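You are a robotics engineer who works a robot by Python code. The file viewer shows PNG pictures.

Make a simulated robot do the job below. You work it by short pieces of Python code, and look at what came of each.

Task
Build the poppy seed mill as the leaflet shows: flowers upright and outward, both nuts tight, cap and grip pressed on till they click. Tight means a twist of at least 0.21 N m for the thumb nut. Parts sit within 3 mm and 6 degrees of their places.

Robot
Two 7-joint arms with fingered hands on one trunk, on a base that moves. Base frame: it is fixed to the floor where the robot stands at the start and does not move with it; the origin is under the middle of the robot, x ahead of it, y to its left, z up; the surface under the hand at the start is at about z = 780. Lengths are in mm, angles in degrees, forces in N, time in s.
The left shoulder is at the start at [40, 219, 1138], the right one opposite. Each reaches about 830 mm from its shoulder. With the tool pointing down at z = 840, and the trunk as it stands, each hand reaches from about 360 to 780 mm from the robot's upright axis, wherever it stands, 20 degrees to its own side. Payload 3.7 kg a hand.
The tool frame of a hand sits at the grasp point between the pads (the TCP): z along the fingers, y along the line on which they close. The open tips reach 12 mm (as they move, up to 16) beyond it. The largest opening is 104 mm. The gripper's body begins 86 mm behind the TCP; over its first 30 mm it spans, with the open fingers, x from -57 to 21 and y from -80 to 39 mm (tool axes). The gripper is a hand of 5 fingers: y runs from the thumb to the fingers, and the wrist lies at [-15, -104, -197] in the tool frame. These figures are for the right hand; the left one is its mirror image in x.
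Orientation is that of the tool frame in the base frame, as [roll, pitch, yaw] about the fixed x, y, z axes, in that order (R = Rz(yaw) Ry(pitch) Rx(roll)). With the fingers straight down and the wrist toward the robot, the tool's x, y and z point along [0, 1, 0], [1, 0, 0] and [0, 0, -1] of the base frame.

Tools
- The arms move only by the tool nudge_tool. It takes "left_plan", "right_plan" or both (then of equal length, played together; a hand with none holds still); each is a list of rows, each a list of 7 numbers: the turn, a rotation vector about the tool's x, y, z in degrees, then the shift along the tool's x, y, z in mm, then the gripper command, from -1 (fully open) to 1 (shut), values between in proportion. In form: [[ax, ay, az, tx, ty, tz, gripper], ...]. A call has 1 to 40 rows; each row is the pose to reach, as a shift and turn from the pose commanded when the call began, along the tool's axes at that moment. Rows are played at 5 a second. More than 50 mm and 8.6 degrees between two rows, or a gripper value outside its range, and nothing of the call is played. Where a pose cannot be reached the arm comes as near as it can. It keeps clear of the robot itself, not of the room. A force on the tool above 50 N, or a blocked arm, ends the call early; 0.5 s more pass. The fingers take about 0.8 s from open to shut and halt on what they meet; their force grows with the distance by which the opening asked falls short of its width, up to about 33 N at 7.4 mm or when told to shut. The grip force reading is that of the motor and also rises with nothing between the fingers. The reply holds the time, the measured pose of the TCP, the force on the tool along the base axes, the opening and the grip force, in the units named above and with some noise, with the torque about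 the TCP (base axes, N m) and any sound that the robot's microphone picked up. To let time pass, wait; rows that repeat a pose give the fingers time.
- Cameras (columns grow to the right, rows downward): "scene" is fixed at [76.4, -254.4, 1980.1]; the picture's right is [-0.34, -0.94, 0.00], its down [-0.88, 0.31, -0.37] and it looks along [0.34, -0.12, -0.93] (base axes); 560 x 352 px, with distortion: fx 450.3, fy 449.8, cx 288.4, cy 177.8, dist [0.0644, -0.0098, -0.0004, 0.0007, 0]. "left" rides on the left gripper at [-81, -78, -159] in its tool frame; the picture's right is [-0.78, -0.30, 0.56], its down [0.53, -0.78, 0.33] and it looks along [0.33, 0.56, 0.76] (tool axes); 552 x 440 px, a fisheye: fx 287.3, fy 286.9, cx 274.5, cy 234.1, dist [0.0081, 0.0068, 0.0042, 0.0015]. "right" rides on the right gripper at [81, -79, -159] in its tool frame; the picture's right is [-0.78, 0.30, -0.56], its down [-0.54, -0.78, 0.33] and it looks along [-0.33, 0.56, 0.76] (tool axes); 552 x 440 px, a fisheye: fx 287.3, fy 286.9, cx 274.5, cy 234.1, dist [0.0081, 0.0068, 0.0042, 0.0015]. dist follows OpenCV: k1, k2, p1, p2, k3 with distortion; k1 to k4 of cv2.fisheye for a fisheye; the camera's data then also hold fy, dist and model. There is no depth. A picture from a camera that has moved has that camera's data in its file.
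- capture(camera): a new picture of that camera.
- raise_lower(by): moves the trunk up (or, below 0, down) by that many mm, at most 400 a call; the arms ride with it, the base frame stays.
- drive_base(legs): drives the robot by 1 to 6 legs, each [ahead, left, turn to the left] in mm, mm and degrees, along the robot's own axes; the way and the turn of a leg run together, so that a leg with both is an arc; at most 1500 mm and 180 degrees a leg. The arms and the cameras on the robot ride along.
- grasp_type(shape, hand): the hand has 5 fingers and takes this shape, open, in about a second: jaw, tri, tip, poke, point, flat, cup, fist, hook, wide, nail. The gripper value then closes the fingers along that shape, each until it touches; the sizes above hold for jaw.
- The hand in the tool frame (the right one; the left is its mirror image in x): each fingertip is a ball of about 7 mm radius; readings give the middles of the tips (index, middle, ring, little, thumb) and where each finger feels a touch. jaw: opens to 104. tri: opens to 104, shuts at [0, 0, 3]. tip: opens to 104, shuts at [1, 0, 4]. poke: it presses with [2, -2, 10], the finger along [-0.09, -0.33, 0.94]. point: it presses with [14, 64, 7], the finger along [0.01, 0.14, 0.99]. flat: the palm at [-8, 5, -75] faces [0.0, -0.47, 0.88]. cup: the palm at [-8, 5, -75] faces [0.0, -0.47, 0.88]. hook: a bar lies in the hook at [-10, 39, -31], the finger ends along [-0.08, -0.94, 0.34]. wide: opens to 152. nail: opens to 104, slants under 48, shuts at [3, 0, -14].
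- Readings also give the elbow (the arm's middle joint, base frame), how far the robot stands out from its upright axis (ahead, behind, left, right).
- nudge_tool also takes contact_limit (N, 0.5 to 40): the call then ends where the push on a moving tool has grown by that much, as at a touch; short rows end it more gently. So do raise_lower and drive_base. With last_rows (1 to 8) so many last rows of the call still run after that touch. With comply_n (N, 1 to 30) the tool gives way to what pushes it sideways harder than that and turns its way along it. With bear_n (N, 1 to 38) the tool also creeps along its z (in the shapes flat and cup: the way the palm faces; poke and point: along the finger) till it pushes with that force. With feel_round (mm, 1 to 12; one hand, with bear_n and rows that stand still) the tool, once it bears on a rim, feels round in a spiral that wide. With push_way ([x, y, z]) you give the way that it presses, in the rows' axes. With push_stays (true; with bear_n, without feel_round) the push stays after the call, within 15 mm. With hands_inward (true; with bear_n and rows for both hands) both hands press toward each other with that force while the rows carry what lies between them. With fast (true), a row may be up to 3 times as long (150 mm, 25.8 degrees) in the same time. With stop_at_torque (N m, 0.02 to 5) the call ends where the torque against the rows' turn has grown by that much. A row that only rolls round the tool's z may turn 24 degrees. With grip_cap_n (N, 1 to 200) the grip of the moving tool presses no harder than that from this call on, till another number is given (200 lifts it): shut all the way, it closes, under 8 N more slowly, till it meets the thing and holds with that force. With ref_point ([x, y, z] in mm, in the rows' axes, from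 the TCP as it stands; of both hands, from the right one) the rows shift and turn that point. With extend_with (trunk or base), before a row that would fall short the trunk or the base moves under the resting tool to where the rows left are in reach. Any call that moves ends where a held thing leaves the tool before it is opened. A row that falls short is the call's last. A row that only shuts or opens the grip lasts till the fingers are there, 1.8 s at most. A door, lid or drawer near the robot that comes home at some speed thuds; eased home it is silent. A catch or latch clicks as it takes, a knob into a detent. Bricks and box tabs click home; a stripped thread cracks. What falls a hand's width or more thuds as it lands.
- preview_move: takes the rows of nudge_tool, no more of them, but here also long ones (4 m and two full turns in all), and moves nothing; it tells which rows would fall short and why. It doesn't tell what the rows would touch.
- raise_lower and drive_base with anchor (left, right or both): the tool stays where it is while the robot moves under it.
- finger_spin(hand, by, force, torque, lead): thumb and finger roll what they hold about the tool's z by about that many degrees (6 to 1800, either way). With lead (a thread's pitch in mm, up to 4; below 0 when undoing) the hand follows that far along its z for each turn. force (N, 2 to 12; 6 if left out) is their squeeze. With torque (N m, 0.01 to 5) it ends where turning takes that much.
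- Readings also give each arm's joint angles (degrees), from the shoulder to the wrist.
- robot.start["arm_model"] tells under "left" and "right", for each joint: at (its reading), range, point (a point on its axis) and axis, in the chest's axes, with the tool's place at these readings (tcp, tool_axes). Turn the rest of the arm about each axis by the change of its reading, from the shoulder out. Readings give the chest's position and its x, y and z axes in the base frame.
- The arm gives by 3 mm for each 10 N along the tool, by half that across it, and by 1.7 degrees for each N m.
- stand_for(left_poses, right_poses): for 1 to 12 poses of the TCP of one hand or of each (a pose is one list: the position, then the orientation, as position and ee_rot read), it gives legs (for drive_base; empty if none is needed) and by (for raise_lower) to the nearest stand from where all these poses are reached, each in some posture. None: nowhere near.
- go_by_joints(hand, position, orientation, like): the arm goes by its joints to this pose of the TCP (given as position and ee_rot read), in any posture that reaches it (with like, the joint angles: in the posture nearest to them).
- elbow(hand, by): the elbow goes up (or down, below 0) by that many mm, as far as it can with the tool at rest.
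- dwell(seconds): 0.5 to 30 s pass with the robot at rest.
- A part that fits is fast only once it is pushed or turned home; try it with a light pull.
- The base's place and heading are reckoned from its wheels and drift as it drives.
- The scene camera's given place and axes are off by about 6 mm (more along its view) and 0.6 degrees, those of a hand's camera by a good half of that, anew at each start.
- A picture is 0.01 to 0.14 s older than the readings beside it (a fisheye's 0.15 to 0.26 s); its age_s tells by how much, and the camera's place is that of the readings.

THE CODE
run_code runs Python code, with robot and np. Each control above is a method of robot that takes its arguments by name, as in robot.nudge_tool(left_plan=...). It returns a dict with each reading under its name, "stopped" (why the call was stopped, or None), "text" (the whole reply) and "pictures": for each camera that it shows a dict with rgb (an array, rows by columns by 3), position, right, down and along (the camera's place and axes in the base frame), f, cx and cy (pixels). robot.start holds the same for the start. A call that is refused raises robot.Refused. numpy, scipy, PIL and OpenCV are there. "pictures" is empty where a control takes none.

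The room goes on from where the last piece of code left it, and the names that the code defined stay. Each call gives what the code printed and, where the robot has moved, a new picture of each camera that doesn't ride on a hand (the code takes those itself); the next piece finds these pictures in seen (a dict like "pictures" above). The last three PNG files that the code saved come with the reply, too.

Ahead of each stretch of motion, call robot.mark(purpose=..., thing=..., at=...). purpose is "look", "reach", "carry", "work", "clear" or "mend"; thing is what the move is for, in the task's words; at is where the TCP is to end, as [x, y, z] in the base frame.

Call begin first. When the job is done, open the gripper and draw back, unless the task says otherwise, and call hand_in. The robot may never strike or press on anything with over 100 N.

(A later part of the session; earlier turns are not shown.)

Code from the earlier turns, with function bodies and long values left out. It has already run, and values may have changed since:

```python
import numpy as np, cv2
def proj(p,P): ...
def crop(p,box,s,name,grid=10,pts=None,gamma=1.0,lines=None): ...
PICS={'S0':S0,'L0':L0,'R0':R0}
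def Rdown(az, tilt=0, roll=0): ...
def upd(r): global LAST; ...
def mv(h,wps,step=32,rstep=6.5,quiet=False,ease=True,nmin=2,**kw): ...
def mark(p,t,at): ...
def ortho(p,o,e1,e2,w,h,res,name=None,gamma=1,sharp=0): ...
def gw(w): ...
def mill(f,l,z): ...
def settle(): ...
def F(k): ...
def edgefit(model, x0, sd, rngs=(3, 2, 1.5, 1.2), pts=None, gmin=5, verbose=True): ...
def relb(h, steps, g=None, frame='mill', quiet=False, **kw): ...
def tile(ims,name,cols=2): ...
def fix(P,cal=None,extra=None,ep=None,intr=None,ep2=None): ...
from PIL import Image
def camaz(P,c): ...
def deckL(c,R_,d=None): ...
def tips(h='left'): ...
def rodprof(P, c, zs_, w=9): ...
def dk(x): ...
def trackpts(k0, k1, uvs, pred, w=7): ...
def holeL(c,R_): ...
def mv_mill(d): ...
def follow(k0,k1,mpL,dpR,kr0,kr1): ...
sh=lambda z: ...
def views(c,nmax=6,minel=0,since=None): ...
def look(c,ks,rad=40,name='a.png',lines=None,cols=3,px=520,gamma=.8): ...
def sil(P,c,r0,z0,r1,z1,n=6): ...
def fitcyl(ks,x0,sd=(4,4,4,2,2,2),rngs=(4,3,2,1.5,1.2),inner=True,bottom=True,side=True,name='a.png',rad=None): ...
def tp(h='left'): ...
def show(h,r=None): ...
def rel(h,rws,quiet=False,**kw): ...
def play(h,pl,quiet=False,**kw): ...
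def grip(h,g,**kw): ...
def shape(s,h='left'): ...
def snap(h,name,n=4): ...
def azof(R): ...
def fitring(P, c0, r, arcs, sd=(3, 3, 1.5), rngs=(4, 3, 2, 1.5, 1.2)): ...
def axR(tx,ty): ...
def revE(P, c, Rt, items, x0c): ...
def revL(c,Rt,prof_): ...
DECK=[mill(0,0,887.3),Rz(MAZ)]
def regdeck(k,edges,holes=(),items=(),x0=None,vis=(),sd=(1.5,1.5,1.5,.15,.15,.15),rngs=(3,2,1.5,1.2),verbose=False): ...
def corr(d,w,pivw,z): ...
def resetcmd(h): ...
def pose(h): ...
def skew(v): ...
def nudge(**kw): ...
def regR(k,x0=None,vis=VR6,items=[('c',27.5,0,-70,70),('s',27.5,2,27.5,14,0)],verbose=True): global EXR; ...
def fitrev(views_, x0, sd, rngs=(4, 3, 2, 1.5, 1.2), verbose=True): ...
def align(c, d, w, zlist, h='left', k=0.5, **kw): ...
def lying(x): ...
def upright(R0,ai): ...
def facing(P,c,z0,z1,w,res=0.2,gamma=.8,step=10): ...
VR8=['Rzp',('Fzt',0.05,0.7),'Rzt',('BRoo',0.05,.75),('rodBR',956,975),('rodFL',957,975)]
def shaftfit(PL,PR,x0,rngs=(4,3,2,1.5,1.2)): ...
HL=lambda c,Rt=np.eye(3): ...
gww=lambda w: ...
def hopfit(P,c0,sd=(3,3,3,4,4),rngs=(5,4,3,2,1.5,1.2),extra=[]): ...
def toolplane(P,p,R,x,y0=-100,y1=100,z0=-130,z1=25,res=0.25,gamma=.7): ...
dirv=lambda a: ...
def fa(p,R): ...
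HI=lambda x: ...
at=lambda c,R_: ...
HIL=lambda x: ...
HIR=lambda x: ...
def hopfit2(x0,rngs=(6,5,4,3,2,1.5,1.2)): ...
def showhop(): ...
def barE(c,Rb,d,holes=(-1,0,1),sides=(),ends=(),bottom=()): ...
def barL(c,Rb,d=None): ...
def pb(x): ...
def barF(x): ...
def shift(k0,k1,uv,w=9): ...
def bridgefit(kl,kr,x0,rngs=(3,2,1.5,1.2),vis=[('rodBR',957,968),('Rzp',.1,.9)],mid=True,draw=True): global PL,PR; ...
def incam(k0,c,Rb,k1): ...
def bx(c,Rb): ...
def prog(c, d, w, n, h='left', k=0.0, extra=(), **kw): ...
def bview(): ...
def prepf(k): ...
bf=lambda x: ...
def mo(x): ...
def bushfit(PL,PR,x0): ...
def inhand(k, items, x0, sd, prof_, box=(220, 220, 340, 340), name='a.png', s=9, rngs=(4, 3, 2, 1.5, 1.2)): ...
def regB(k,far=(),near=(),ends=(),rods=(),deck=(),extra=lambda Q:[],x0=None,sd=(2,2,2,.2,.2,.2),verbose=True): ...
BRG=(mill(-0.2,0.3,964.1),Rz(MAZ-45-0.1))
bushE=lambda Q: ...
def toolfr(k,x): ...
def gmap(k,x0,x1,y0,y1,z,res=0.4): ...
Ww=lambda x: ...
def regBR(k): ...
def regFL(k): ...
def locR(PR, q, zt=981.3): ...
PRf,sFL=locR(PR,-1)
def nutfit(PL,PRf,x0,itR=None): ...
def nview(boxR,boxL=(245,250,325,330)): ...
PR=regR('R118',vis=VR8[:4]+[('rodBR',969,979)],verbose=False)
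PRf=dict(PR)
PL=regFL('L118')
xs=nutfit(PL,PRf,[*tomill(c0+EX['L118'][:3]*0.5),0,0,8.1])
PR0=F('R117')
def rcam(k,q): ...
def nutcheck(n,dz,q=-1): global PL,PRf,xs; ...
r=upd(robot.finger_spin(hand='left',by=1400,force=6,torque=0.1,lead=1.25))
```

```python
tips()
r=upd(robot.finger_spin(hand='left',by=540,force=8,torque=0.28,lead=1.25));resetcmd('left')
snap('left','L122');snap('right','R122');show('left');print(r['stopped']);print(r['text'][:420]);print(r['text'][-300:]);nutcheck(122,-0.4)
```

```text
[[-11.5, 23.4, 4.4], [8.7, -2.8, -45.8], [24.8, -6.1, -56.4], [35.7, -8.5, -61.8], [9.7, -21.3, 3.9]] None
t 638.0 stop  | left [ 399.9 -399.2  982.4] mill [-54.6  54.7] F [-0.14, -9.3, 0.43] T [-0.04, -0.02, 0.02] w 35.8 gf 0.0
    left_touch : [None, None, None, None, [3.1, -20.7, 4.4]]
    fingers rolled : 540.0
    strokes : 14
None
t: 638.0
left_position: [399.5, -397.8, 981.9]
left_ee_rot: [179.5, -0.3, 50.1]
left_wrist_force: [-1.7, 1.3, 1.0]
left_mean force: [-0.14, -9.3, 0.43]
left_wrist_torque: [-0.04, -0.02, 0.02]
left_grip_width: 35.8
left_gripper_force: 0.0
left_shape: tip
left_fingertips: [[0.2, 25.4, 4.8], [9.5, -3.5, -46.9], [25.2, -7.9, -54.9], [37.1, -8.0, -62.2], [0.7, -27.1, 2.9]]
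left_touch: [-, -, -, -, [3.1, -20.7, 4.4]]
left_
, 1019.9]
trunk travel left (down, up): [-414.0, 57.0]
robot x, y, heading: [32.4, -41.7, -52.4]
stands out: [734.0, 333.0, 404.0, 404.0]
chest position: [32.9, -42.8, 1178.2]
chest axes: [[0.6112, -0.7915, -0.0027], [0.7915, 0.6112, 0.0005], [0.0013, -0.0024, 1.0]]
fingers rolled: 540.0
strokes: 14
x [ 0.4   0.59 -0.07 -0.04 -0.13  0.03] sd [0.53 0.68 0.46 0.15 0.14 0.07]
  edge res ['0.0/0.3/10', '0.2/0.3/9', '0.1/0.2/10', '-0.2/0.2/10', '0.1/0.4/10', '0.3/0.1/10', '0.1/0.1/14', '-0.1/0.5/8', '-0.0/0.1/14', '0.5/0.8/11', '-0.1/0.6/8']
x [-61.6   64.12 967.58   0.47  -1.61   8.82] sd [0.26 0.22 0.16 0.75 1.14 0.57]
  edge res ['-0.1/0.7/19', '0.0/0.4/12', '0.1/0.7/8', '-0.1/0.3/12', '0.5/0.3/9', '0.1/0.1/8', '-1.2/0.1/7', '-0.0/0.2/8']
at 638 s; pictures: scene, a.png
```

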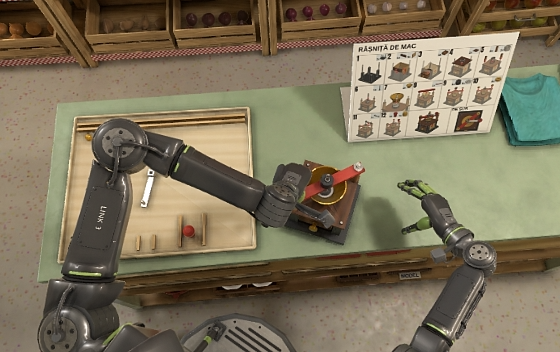

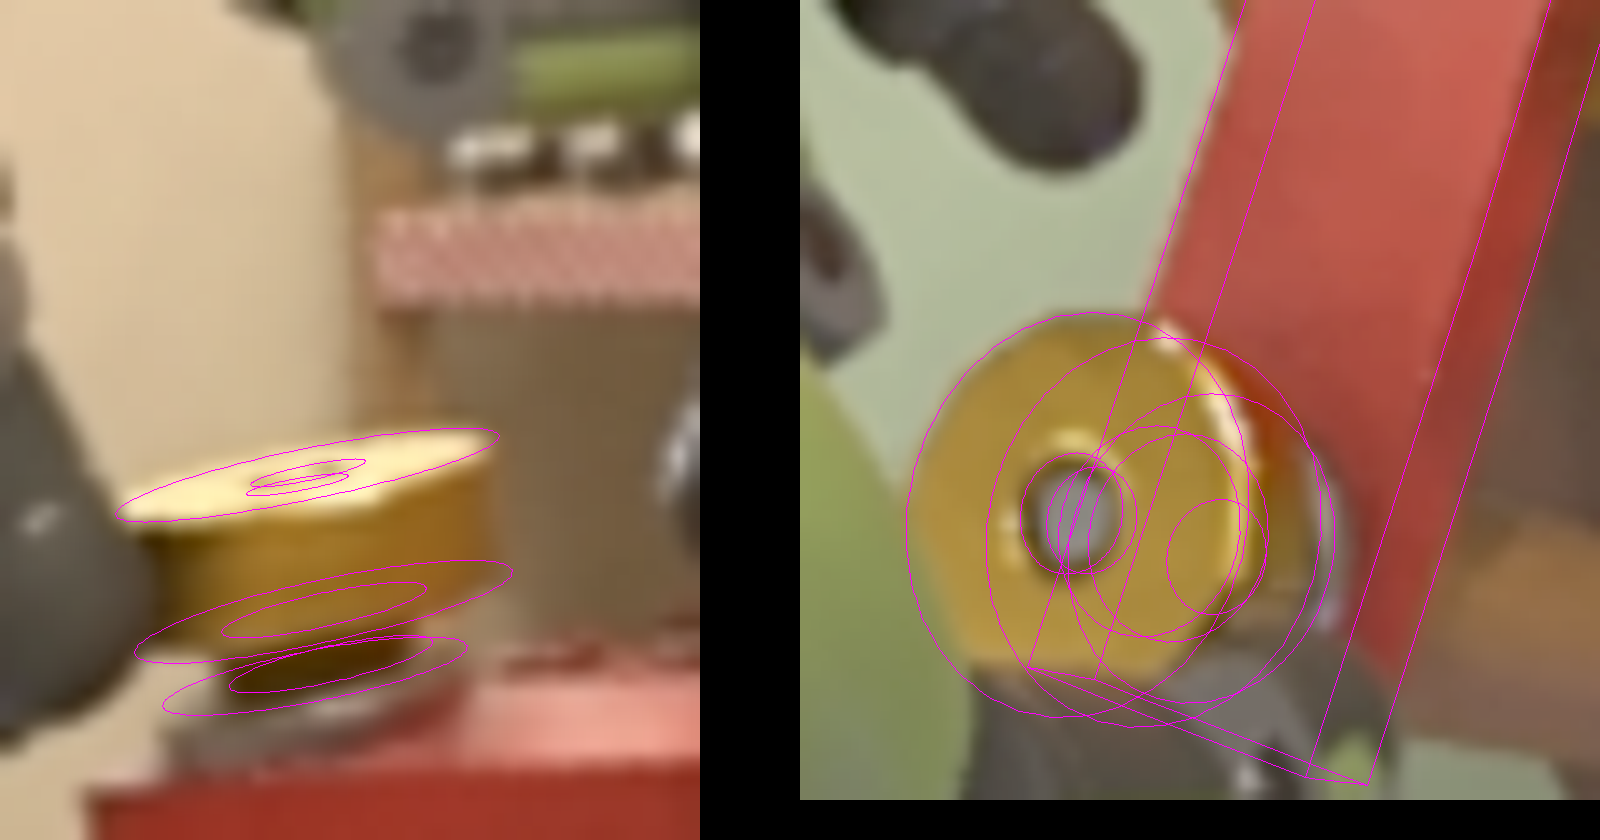

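```python
settle();snap('left','L123');show('left');tips()
pt,Rt=PICS['L123']['tool'];x0=Rt.T@(mill(-63,63,981.4)-pt);print(x0,azof(Rt))
nutI=lambda x:[('c',14.4,-0.5,60,250,20),('c',4.4,0,-170,170,12),('c',14.4,-9.6,0,70,8)]
xi=inhand('L123',nutI,[*x0,0,0],[3,3,.8,1,1],lambda x:[(14.4,0),(4.4,0),(14.4,-10)],box=(220,230,350,350),s=8)
crop(rcam('R122',0),(0,40,230,370),3,'b.png',grid=0,lines=barL(*BRG)+deckL(*DECK) if callable(deckL) else None)
```

```text
t 638.5 stop  | left [ 399.7 -399.5  982. ] mill [-54.6  54.4] F [-1.9, 1.64, -0.3] T [0.02, 0.0, 0.0] w 36.2 gf 0.1
    left_touch : [None, None, None, None, [1.5, -20.8, 3.3]]
[[0.2, 25.4, 4.8], [9.5, -3.5, -46.9], [25.2, -7.9, -54.9], [37.1, -8.0, -62.2], [0.7, -27.1, 2.9]] [None, None, None, None, [1.5, -20.8, 3.3]]
[ 8.32 -8.68  0.62] -39.77603904026855
x [10.12 -7.15  0.55 -0.05  0.  ] sd [0.41 0.4  0.73 0.9  0.9 ]
  edge res ['0.0/0.4/14', '-0.2/0.5/12', '-0.1/0.8/8']
at 638 s; pictures: scene, a.png, b.png
```

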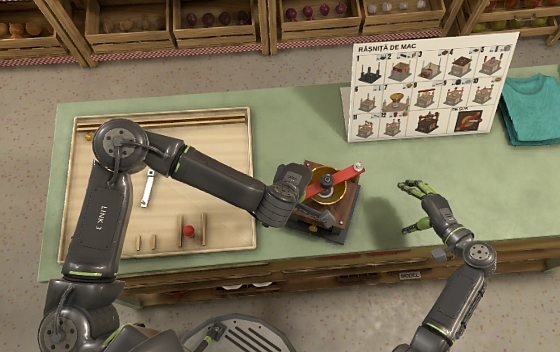

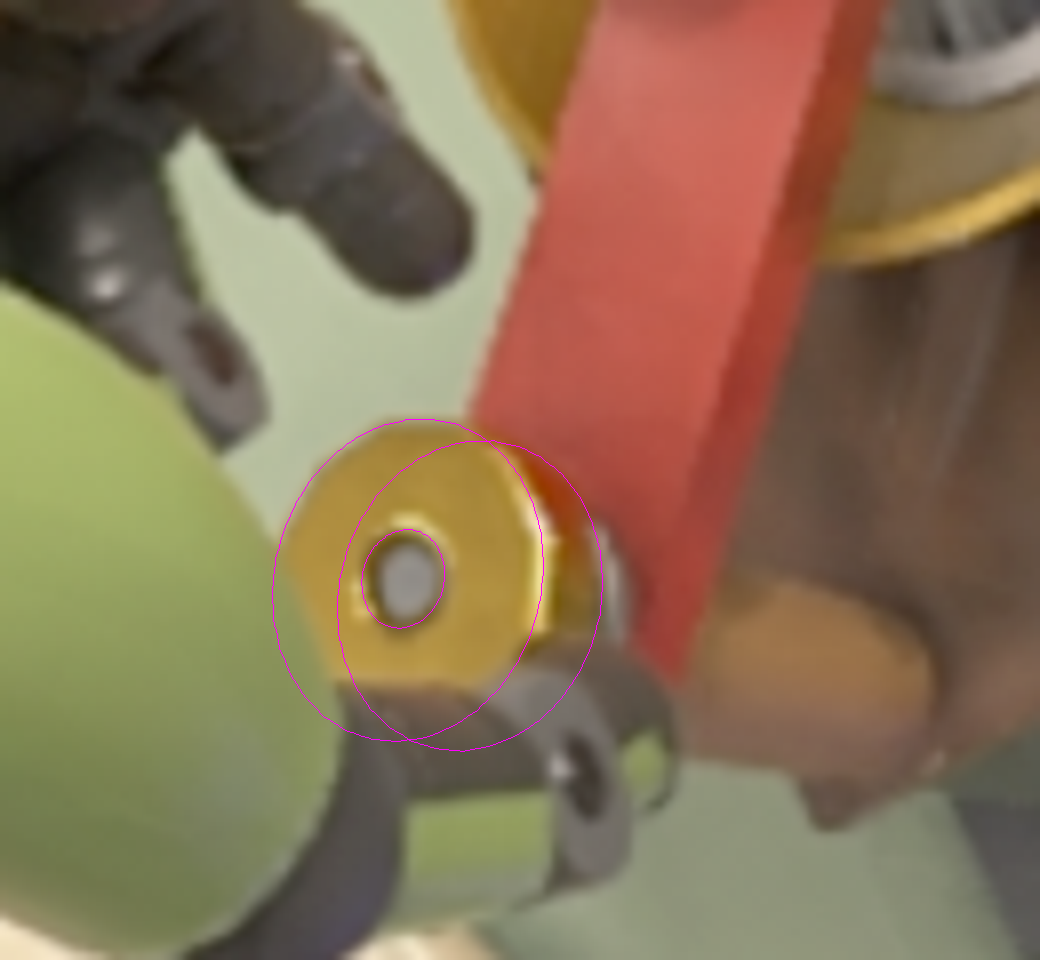

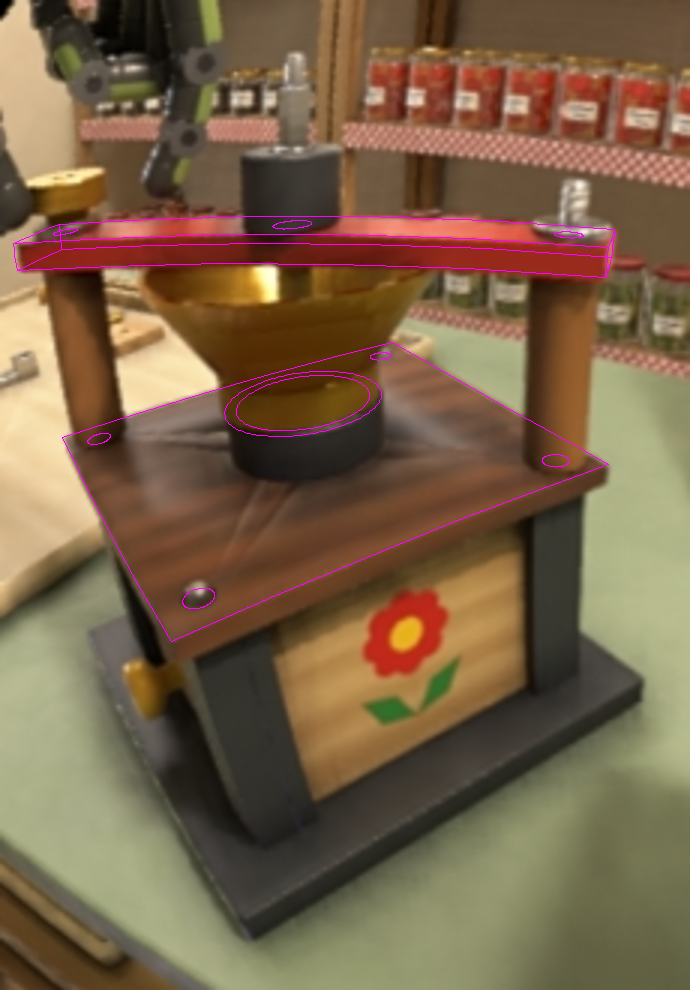

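```python
mark('work','thumb nut',mill(-63,63,980.5))
g=gw(42)
rows_=[[0,0,-3,3,-2.5,0.3,g],[0,0,-9,7,-5,0.8,g],[0,0,-17,9.5,-6.4,1.2,g]]+[[0,0,-a,9.9,-6.6,1.5,g] for a in(25,33,40,45)]
r=rel('left',rows_,contact_limit=8);settle();snap('left','L124');show('left');tips()
pt,Rt=PICS['L124']['tool'];x0=Rt.T@(mill(-63,63,981.4)-pt);print(x0,azof(Rt))
nutI=lambda x:[('c',14.4,-0.5,60,280,20),('c',4.4,0,-170,170,12),('c',14.4,-9.6,0,70,8)]
xi=inhand('L124',nutI,[0,-0.6,x0[2],0,0],[3,3,.8,1,1],lambda x:[(14.4,0),(4.4,0),(14.4,-10)],box=(220,220,350,350),s=8)
```

```text
t 640.4 stop  | left [ 401.8 -387.8  980.4] mill [-60.   64.9] F [0.0, -1.0, -0.1] T [0.02, -0.01, 0.03] w 41.5 gf 0.1
t 640.9 stop  | left [ 401.7 -387.8  980.2] mill [-60.1  64.9] F [-0.02, 0.18, -0.28] T [0.01, -0.01, -0.03] w 41.5 gf 0.1
[[0.0, 28.0, 4.4], [9.5, -3.5, -46.9], [25.2, -7.9, -54.9], [37.1, -8.0, -62.2], [0.7, -28.8, 3.2]] None
[ 0.55 -3.38 -1.19] 4.97534760801377
x [ 2.51 -1.34 -1.28 -0.24  0.38] sd [0.34 0.35 0.63 0.89 0.87]
  edge res ['0.1/0.3/20', '-0.4/0.7/12', '-0.1/0.3/8']
at 641 s; pictures: scene, a.png
```

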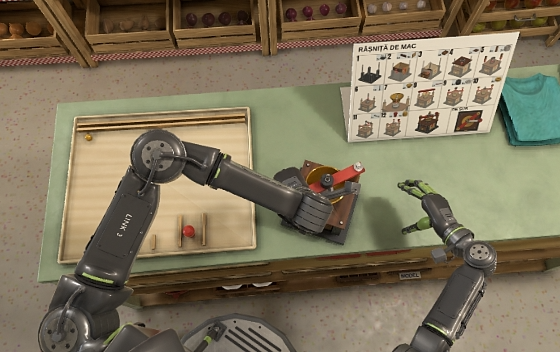

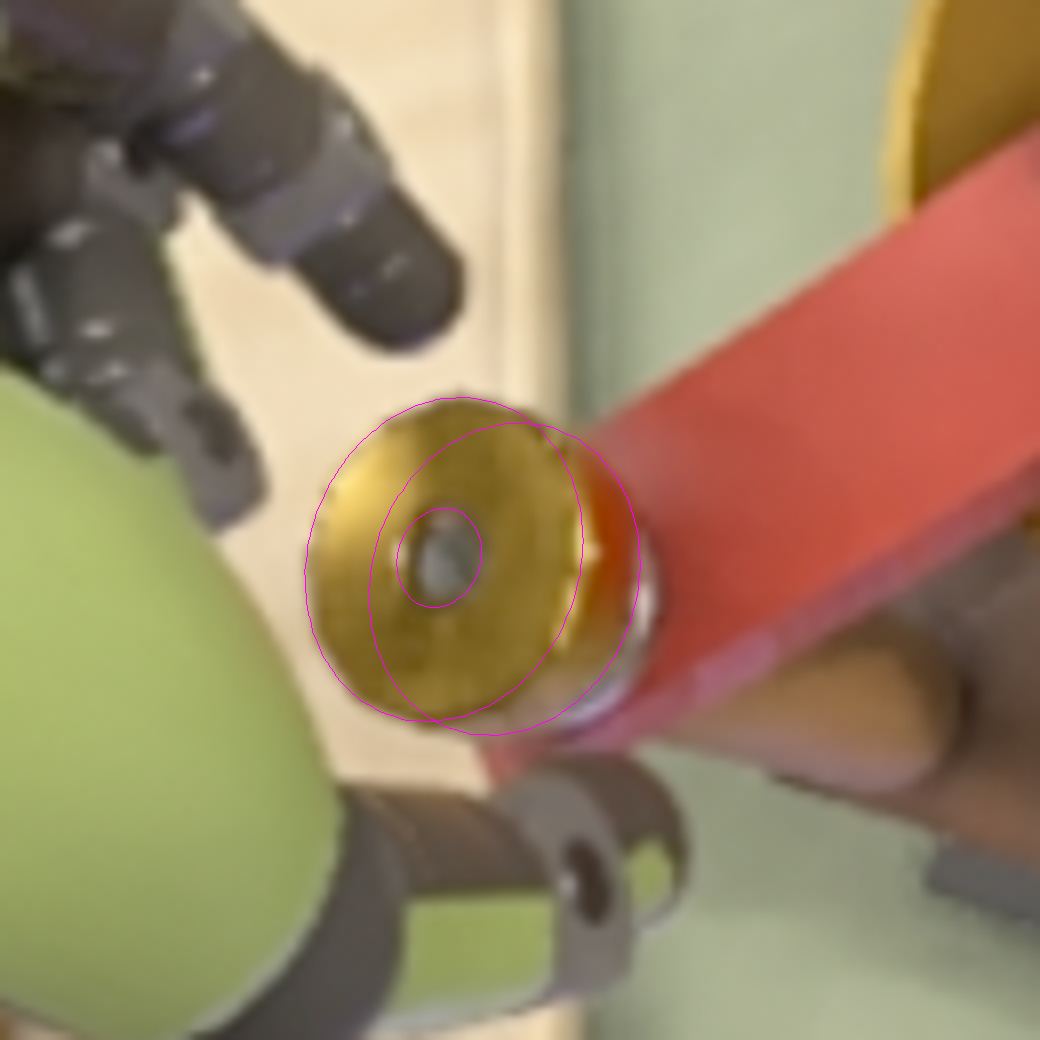

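```python
r=rel('left',[[0,0,0,2.2,-0.8,0,gw(36)]],quiet=True)
r=grip('left',1,grip_cap_n=20);settle();show('left');tips()
a0=azof(tp('left')[1])
r=rel('left',[[0,0,a,0,0,0,1] for a in np.arange(3,25,3)],stop_at_torque=0.28);print(r['stopped']);tips();print('turned',a0-azof(tp('left')[1]))
snap('left','L125');crop(F('L125'),(220,220,350,350),8,'a.png',grid=0)
```

```text
t 643.7 stop  | left [ 402.  -381.8  980.9] mill [-63.6  69.8] F [0.25, 0.11, 0.12] T [0.01, 0.0, 0.0] w 23.9 gf 9.2
    left_touch : [[-1.7, 11.2, 3.7], None, None, None, [-1.4, -16.6, 2.5]]
t 644.2 stop  | left [ 401.8 -381.6  981. ] mill [-63.9  69.9] F [0.26, 1.74, -0.21] T [-0.01, -0.04, 0.0] w 21.0 gf 10.8
    left_touch : [[-1.9, 10.9, 4.2], None, None, None, [-1.7, -16.7, 3.4]]
[[-0.1, 15.2, 3.8], [8.6, -3.4, -53.2], [24.2, -7.1, -61.2], [36.4, -7.8, -65.9], [0.2, -22.5, 3.2]] [[-1.9, 10.9, 4.2], None, None, None, [-1.7, -16.7, 3.4]]
t 647.2 stop stopped in row 8 (left hand): the torque grew by the amount asked; the | left [ 409.6 -376.1  978.8] mill [-61.1  78.9] F [10.9, 7.8, 0.3] T [0.01, -0.01, 0.07] w 13.5 gf 19.8
    left_touch : [[-3.8, 3.9, 0.9], None, None, None, [1.0, -1.7, -2.3]]
stopped in row 8 (left hand): the torque grew by the amount asked; the commanded pose is now the measured one
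[[-1.8, 5.9, 1.7], [8.2, -2.1, -58.7], [24.8, -3.8, -66.1], [36.6, -5.1, -71.0], [5.9, -1.9, -2.6]] [[-3.8, 3.9, 0.9], None, None, None, [1.0, -1.7, -2.3]]
turned 19.71846317352138
at 647 s; pictures: scene, a.png
```

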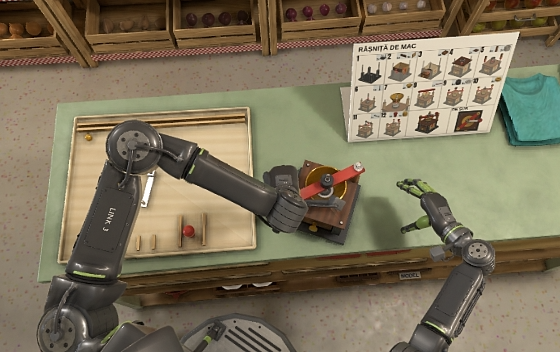

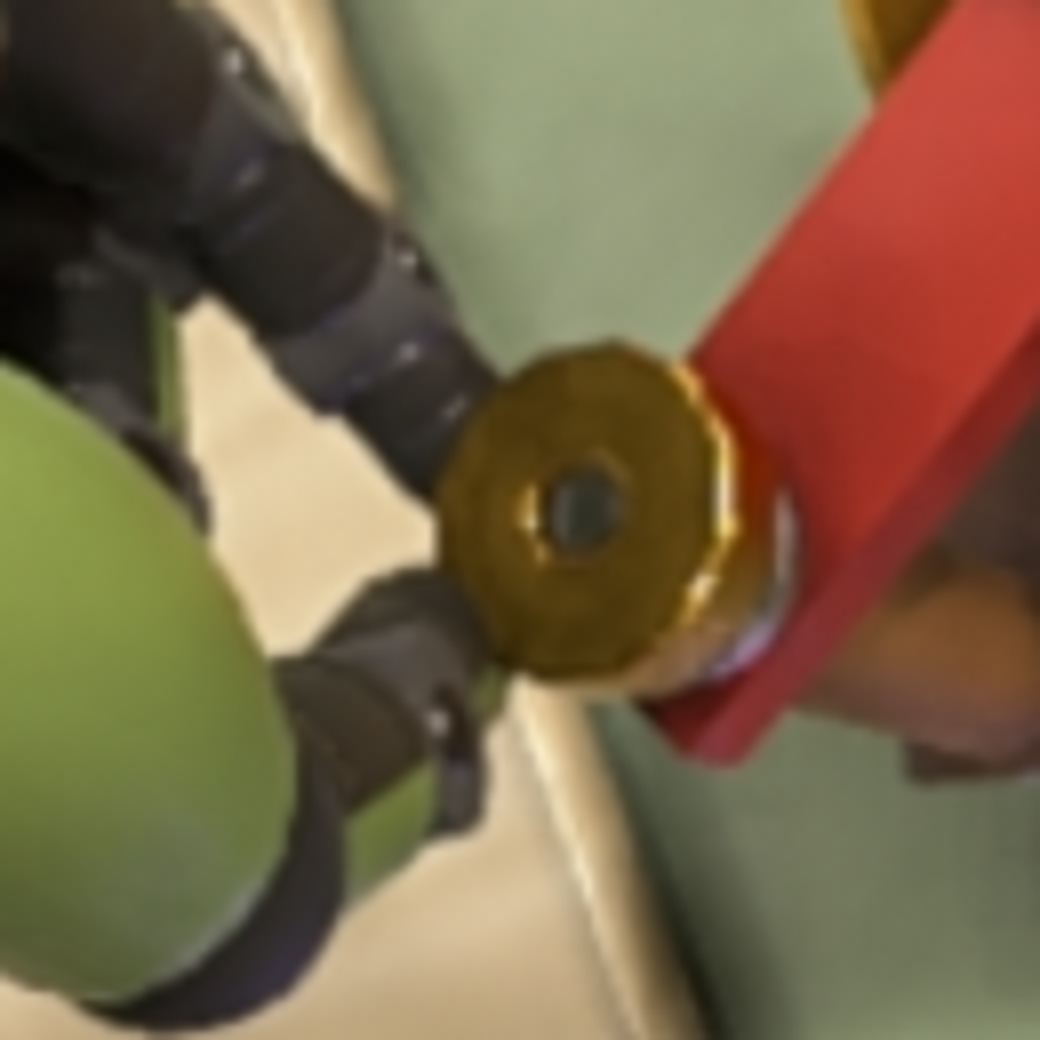

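```python
resetcmd('left');p,R=pose('left');mark('mend','thumb nut',mill(-63,63,1000))
r=rel('left',[[0,0,0,0.5,0,0,gw(25)],[0,0,0,0,0,0,gw(45)],[0,0,0,-1,0,0,gw(50)]]);tips()
resetcmd('left');p,R=pose('left')
r=mv('left',[(p*0.6+mill(-63,63,p[2])*0.4+[0,0,10],Rdown(-5),gw(60)),(mill(-63,63,1001),Rdown(15),gw(80))],step=10,rstep=7)
r=shape('tri');settle();snap('left','L126');snap('right','R126');show('left');tips()
crop(rcam('R126',0),(0,40,230,370),3,'b.png',grid=0,lines=barL(*BRG)+deckL(*DECK))
pt,Rt=PICS['L126']['tool'];x0=Rt.T@(mill(-63,63,981.4)-pt);print(x0,azof(Rt))
xi=inhand('L126',nutI,[*x0,0,0],[3,3,.8,1,1],lambda x:[(14.4,0),(4.4,0),(14.4,-10)],box=(220,220,350,350),s=8)
```

```text
t 649.6 stop  | left [ 400.9 -381.5  980.9] mill [-64.6  69.3] F [-0.1, -0.5, -0.5] T [0.01, 0.03, -0.02] w 48.3 gf 0.2
[[0.3, 31.8, 3.8], [7.4, -4.1, -47.2], [25.2, -7.2, -55.2], [36.4, -7.8, -61.5], [0.3, -32.7, 2.5]] None
t 651.4 stop  | left [ 398.1 -387.5 1001.3] mill [-63.2  62.8] F [0.1, -0.3, -0.1] T [-0.02, -0.04, 0.02] w 80.5 gf 0.0
t 653.1 stop  | left [ 398.1 -387.4 1001.3] mill [-63.2  63. ] F [-0.03, -0.25, 0.01] T [0.0, 0.01, 0.01] w 98.2 gf 0.1
[[-7.8, 57.0, 3.5], [8.6, 59.1, 3.9], [25.2, -7.2, -55.2], [36.4, -7.8, -61.5], [0.3, -59.8, 0.9]] None
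[-0.2   0.1  19.87] 14.99497412210552
x [ 2.06  1.81 19.84  0.16 -0.52] sd [0.34 0.36 0.7  0.91 0.9 ]
  edge res ['-0.0/0.6/20', '-0.1/0.6/12', '-0.1/0.4/8']
at 657 s; pictures: scene, b.png, a.png
```

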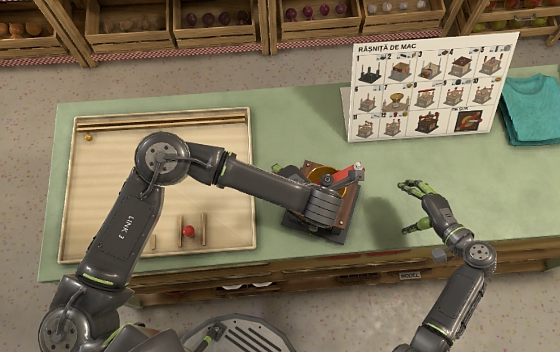

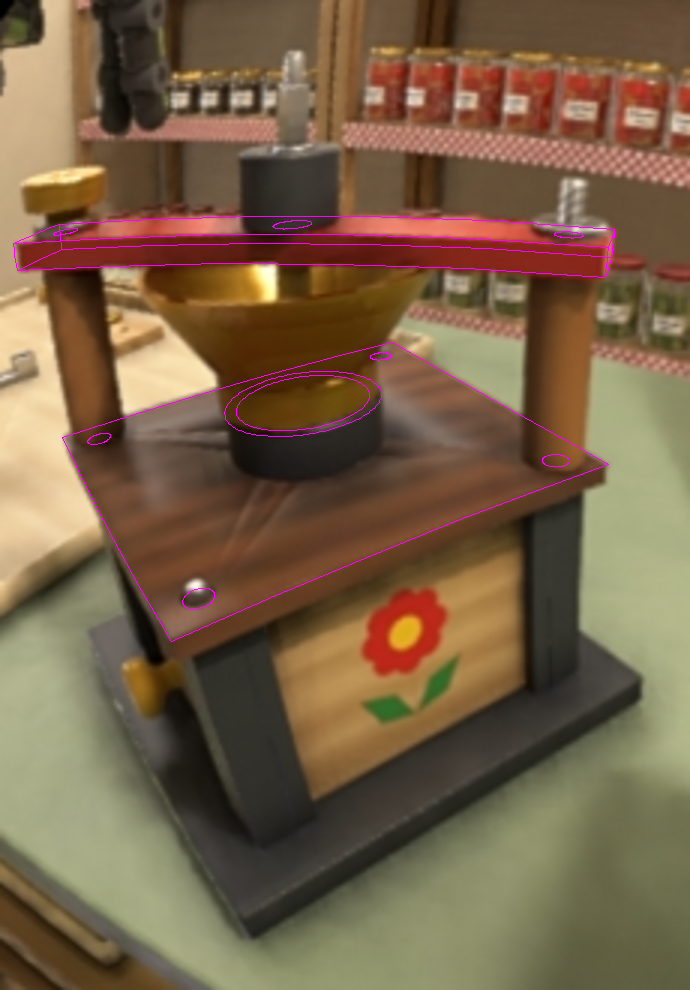

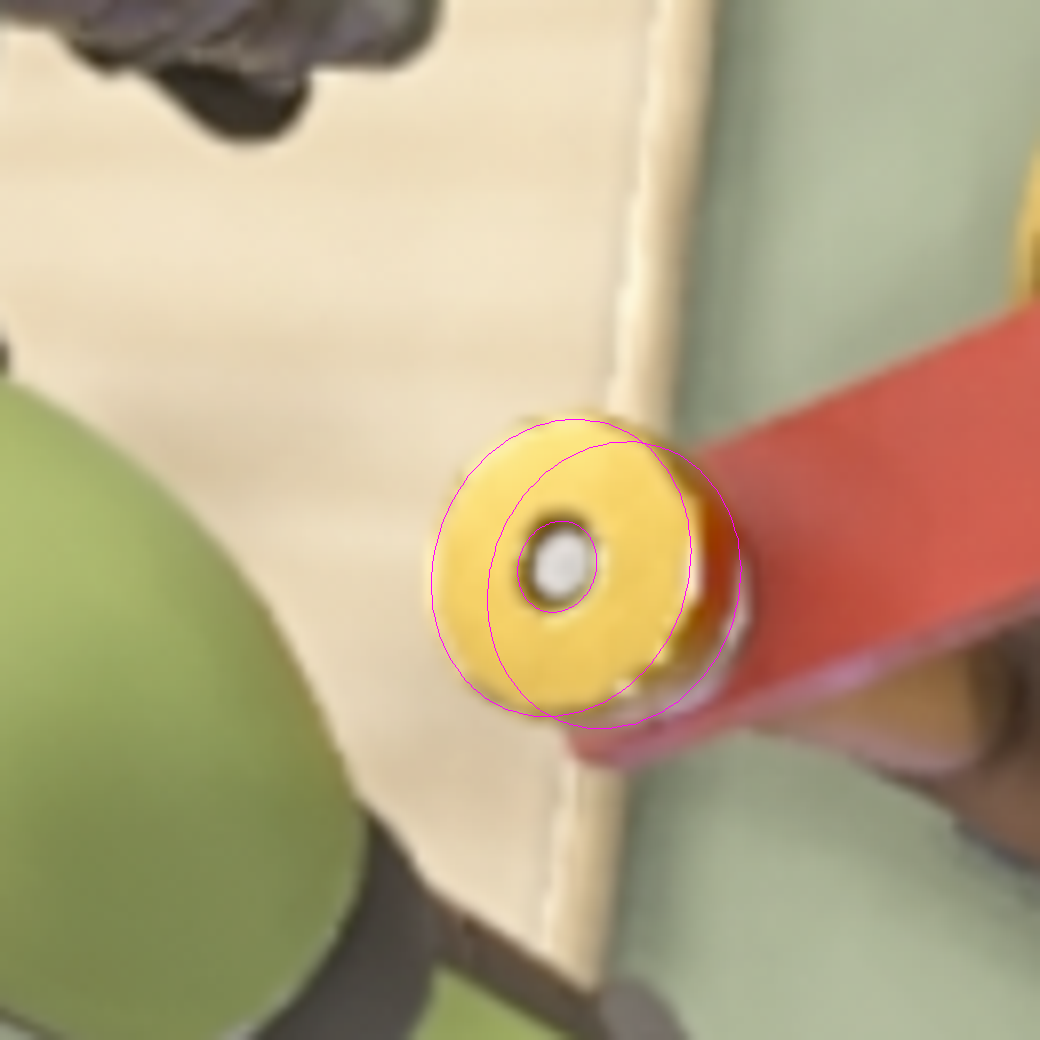

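```python
mark('work','thumb nut',mill(-63,63,980.5))
r=rel('left',[[0,0,0,1.2,0.6,2,gw(75)],[0,0,0,1.2,0.6,6,gw(55)],[0,0,0,1.2,0.6,11,gw(44)],[0,0,0,1.2,0.6,16,gw(42)],[0,0,0,1.2,0.6,20.5,gw(42)]],contact_limit=4)
settle();snap('left','L127');snap('right','R127');tips()
pt,Rt=PICS['L127']['tool'];x0=Rt.T@(mill(-63,63,981.4)-pt);print(x0,azof(Rt))
xi=inhand('L127',nutI,[1,1,x0[2],0,0],[3,3,.8,1,1],lambda x:[(14.4,0),(4.4,0),(14.4,-10)],box=(220,220,350,350),s=8)
crop(rcam('R127',-1),(0,65,70,125),14,'b.png',grid=0)
```

```text
t 658.9 stop  | left [ 399.6 -385.7  979.7] mill [-63.1  65.2] F [0.6, -0.6, -0.2] T [0.01, 0.0, -0.01] w 41.0 gf 0.1
[[-8.8, 27.0, 4.1], [7.9, 27.4, 3.5], [25.4, -7.1, -55.3], [35.2, -8.6, -61.3], [0.7, -29.0, 2.9]] None
[-1.4  -1.09 -1.37] 14.889257443973637
x [-0.02  1.42 -1.52  0.03 -0.18] sd [0.35 0.37 0.66 0.89 0.88]
  edge res ['0.2/0.6/19', '0.0/0.5/12', '-0.3/0.4/8']
at 659 s; pictures: scene, a.png, b.png
```

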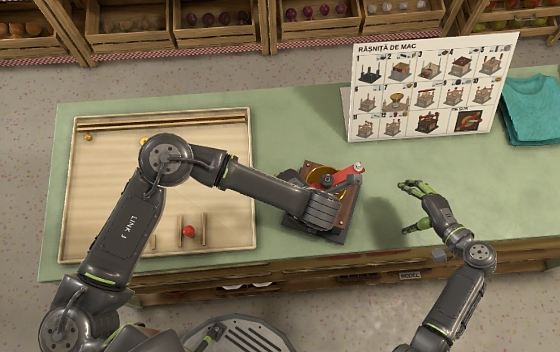

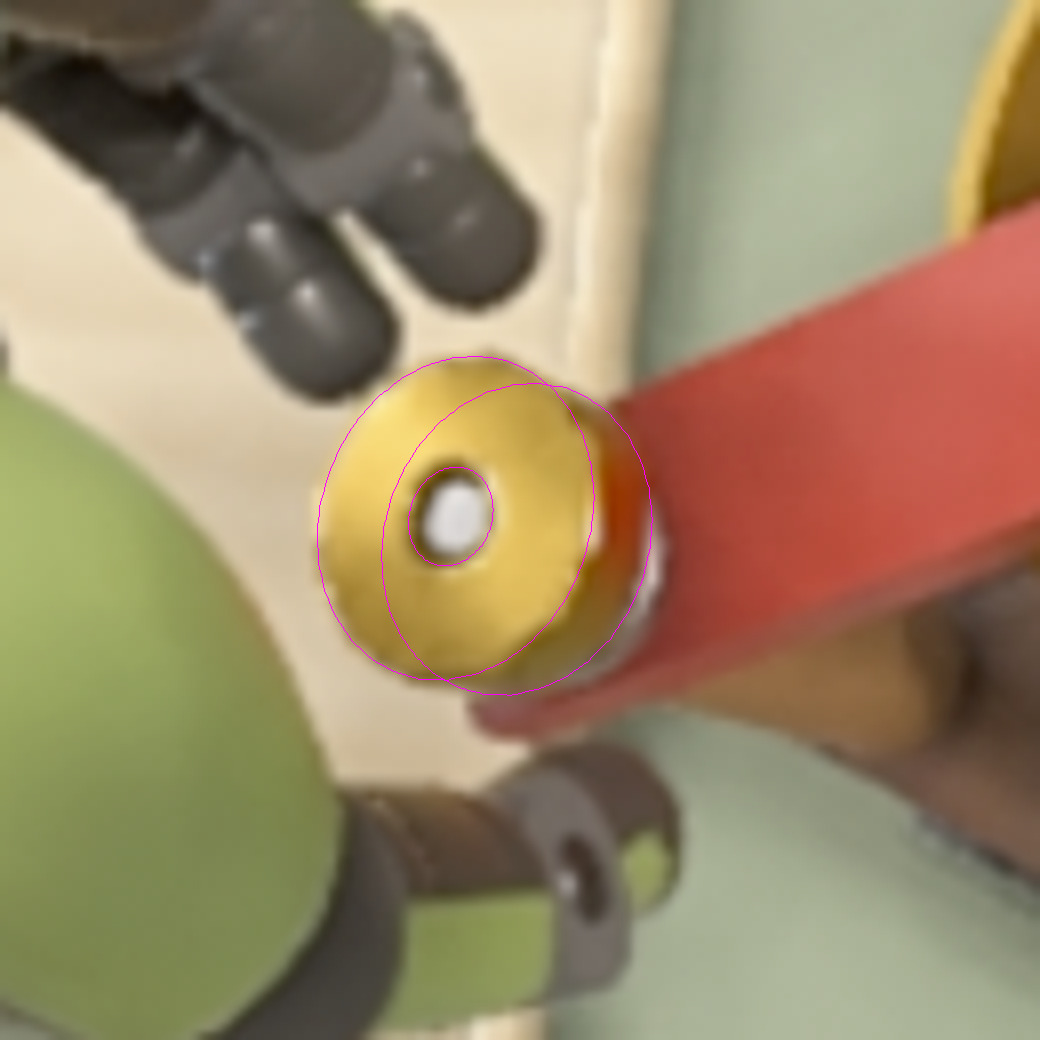

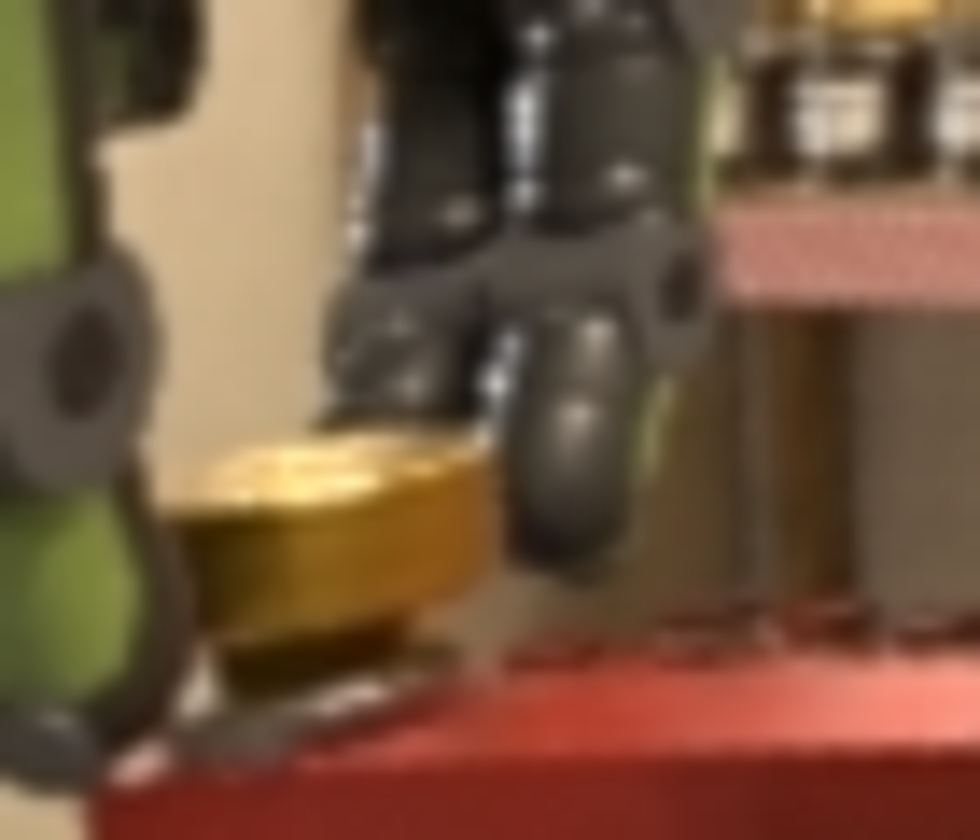

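```python
r=grip('left',1,grip_cap_n=13);tips()
def twist(amax,tq,step=3,hold=0):
    a0=azof(tp('left')[1]);A_=list(np.arange(step,amax+.1,step))
    r=rel('left',[[0,0,a,0,0,0,1] for a in A_+[A_[-1]]*hold],stop_at_torque=tq);print(r['stopped']);tips();print('turned',a0-azof(tp('left')[1]),'az',azof(tp('left')[1]));return r
if abs(LAST['left_touch'][4][0])<2.5:
    r=twist(18,0.28)
snap('left','L128');crop(F('L128'),(220,220,350,350),8,'a.png',grid=0)
```

```text
t 660.7 stop  | left [ 398.3 -387.1  979.4] mill [-63.2  63.3] F [0.01, -0.15, -0.05] T [-0.01, -0.03, -0.03] w 23.6 gf 12.8
    left_touch : [[-6.2, 12.6, 4.2], [7.0, 12.9, 3.5], None, None, [1.0, -14.5, 2.6]]
[[-9.3, 17.6, 3.9], [9.0, 18.6, 3.5], [25.0, -7.2, -56.4], [35.3, -7.5, -62.2], [-0.3, -20.1, 3.2]] [[-6.2, 12.6, 4.2], [7.0, 12.9, 3.5], None, None, [1.0, -14.5, 2.6]]
t 662.2 stop  | left [ 399.2 -385.5  980.8] mill [-63.5  65.1] F [-1.8, 2.9, -0.5] T [-0.02, -0.04, 0.12] w 21.0 gf 12.9
    left_touch : [[-7.0, 12.4, 4.0], [6.4, 10.7, 2.4], None, None, [-1.4, -14.8, 3.1]]
None
[[-7.2, 18.5, 4.1], [9.7, 15.4, 3.4], [25.5, -4.8, -65.0], [37.0, -4.8, -69.6], [-0.1, -19.0, 3.1]] [[-7.0, 12.4, 4.0], [6.4, 10.7, 2.4], None, None, [-1.4, -14.8, 3.1]]
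turned 17.606377349525772 az -2.6883151749586545
at 662 s; pictures: scene, a.png
```

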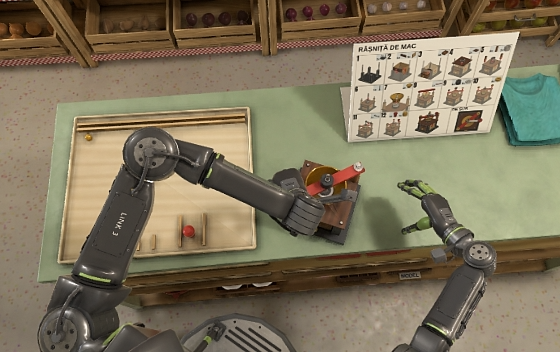

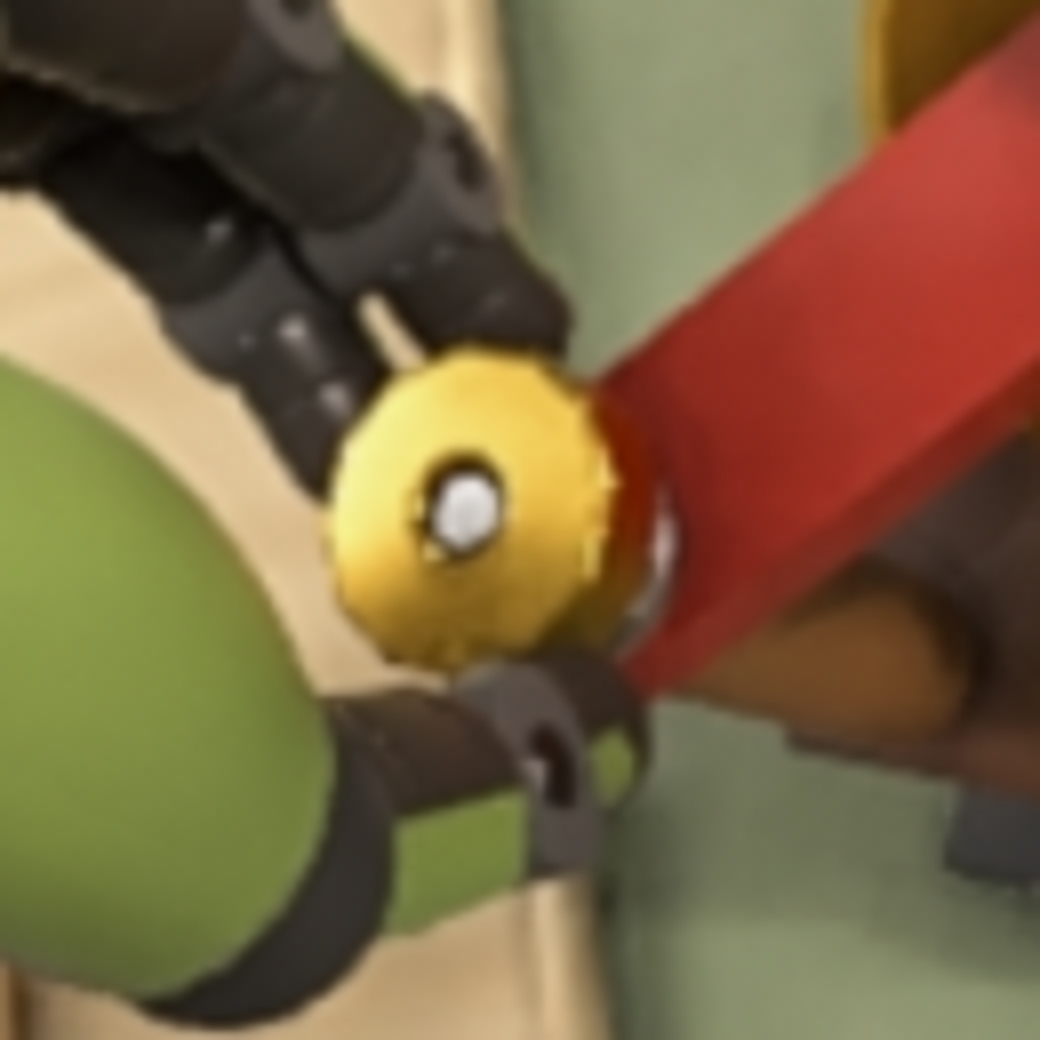

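```python
r=twist(30,0.17)
snap('left','L129');crop(F('L129'),(220,220,350,350),8,'a.png',grid=0);print(r['text'][:330])
```

```text
t 664.8 stop stopped in row 7 (left hand): the torque grew by the amount asked; the | left [ 398.7 -384.4  980.4] mill [-64.7  65.7] F [-0.6, 0.6, -0.5] T [0.02, 0.01, 0.2] w 20.7 gf 12.8
    left_touch : [[-6.9, 15.8, 4.1], [6.2, 11.0, 3.6], None, None, [0.1, -14.0, 2.9]]
stopped in row 7 (left hand): the torque grew by the amount asked; the commanded pose is now the measured one
[[-10.1, 18.5, 4.7], [10.3, 13.9, 2.9], [25.2, -4.2, -65.7], [36.7, -5.1, -70.9], [-0.1, -19.0, 3.1]] [[-6.9, 15.8, 4.1], [6.2, 11.0, 3.6], None, None, [0.1, -14.0, 2.9]]
turned 18.926108659204562 az -21.614423834163215
t: 664.8
left_position: [398.7, -383.1, 979.7]
left_ee_rot: [179.7, -0.4, 68.3]
left_wrist_force: [-0.6, 0.6, -0.5]
left_wrist_torque: [0.02, 0.01, 0.2]
left_grip_width: 20.7
left_gripper_force: 12.8
left_shape: tri
left_fingertips: [[-10.1, 18.5, 4.7], [10.3, 13.9, 2.9], [25.2, -4.2, -65.7], [36.7, -5.1, -70.9], [-0.1, -19.0, 3
at 665 s; pictures: scene, a.png
```

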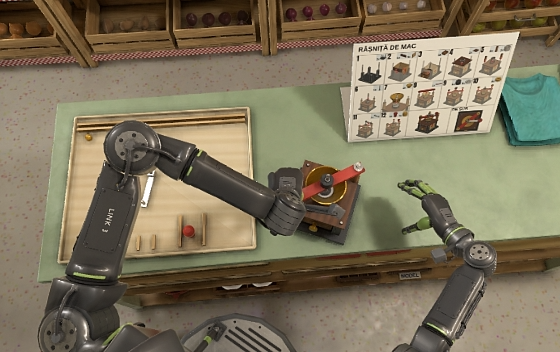

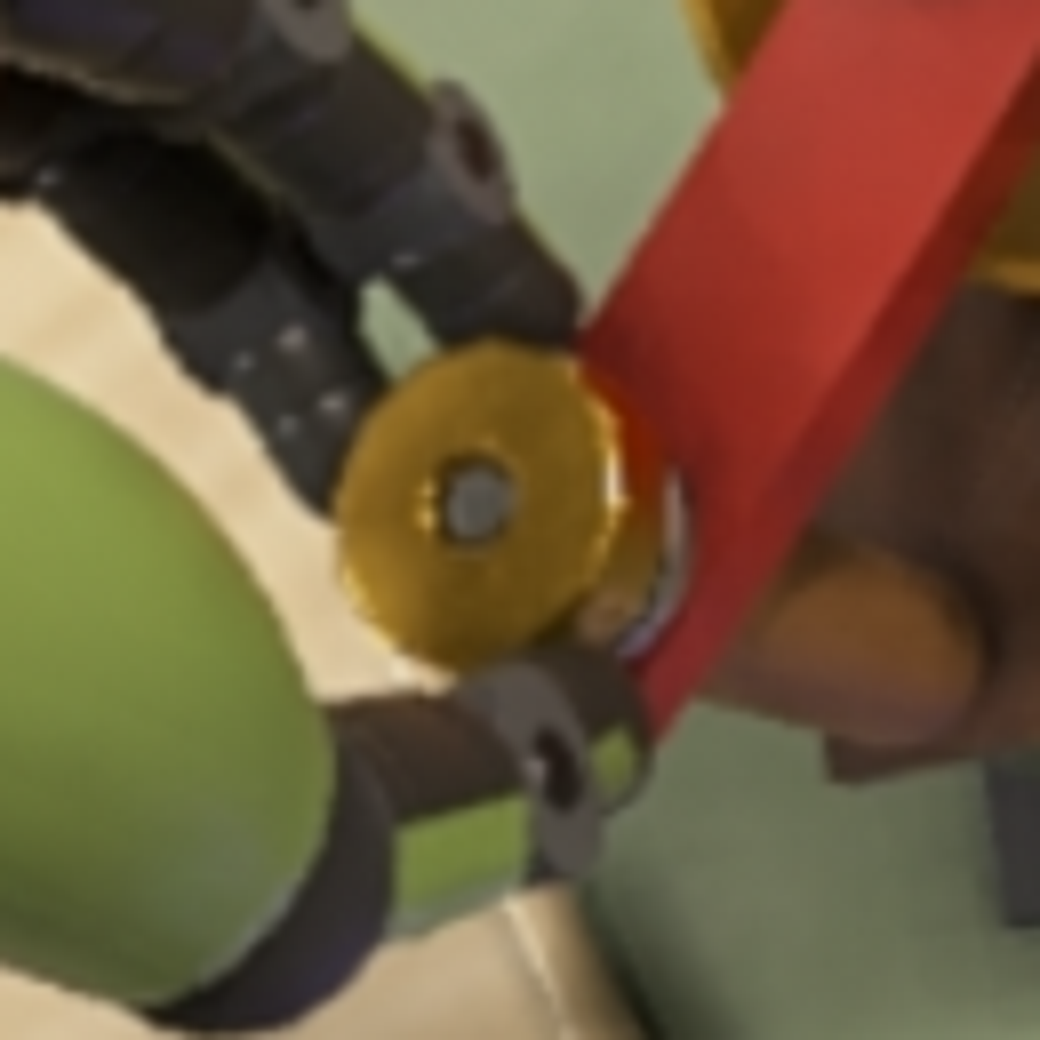

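```python
def nutortho(k,zt=981.4,x0=None,q=-1):
    pt,Rt=PICS[k]['tool'];x0=np.r_[0,0,(Rt.T@(mill(q*63,-q*63,zt)-pt))[2]] if x0 is None else x0
    P=fix(prepf(k));fr=lambda x:(pt+Rt@np.array(x[:3]),np.eye(3))
    x=edgefit(lambda x:revE(P,*fr(x),[('c',14.3,-0.5,70,280,24),('c',4.4,0,-170,170,12)],0),x0,[3,3,.5],rngs=(4,3,2,1.5),verbose=False);c_=fr(x)[0]
    an=np.radians(np.arange(0,360,2.));rr=np.arange(12,17,0.1);X=c_+np.stack([np.cos(an)[:,None]*rr,np.sin(an)[:,None]*rr,0*an[:,None]*rr-0.5],-1)
    uv=proj(P,X.reshape(-1,3)).reshape(len(an),len(rr),2).astype(np.float32);I=cv2.remap(P['fl'],uv[...,0],uv[...,1],cv2.INTER_CUBIC)
    G=np.linalg.norm(np.gradient(I,axis=1),axis=2);W_=np.clip(G-0.6*G.max(1,keepdims=True),0,None);re=(W_*rr).sum(1)/W_.sum(1)
    da=(np.degrees(an)-camaz(P,c_))%360;m=(da>80)&(da<280)
    A=np.stack([np.ones(m.sum())]+[f(n*an[m]) for n in(1,2,3,12) for f in(np.cos,np.sin)],1);w=np.ones(m.sum())
    for i in range(5): s_=np.linalg.lstsq(A*w[:,None],re[m]*w,rcond=None)[0];w=1/np.sqrt(1+((A@s_-re[m])/0.15)**2)
    print(k,'corner az mod 30: %.1f'%((np.degrees(np.arctan2(s_[-1],s_[-2]))/12)%30),'amp %.2f'%np.hypot(*s_[-2:]),'tool',x.round(1),'hand az %.1f'%azof(Rt))
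    return Image.fromarray(ortho(P,c_+[19,19,0],[0,-1,0],[-1,0,0],38,38,0.1,gamma=.7))
tile([nutortho(k,x0=x0) for k,x0 in(('L121',None),('L123',np.array([10,-7,.5])),('L124',None),('L125',np.array([-12,-3,-2.5])),('L126',np.array([2,2,19.8])),('L127',None),('L128',None),('L129',None))],'a.png',4)
```

```text
L121 corner az mod 30: 6.6 amp 0.22 tool [-0.2  2.5 -0.9] hand az -12.1
L123 corner az mod 30: 7.4 amp 0.16 tool [10.  -6.9  0.6] hand az -39.8
L124 corner az mod 30: 7.3 amp 0.19 tool [ 2.5 -1.2 -1.4] hand az 5.0
L125 corner az mod 30: 8.7 amp 0.12 tool [-11.6  -4.7  -2.6] hand az -14.7
L126 corner az mod 30: 6.9 amp 0.17 tool [ 2.   1.6 19.8] hand az 15.0
L127 corner az mod 30: 6.4 amp 0.33 tool [-0.1  1.5 -1.6] hand az 14.9
L128 corner az mod 30: 5.1 amp 0.15 tool [-0.   2.3 -0.7] hand az -2.7
L129 corner az mod 30: 8.1 amp 0.17 tool [-1.9  2.3 -1.1] hand az -21.6
at 665 s; pictures: a.png
```

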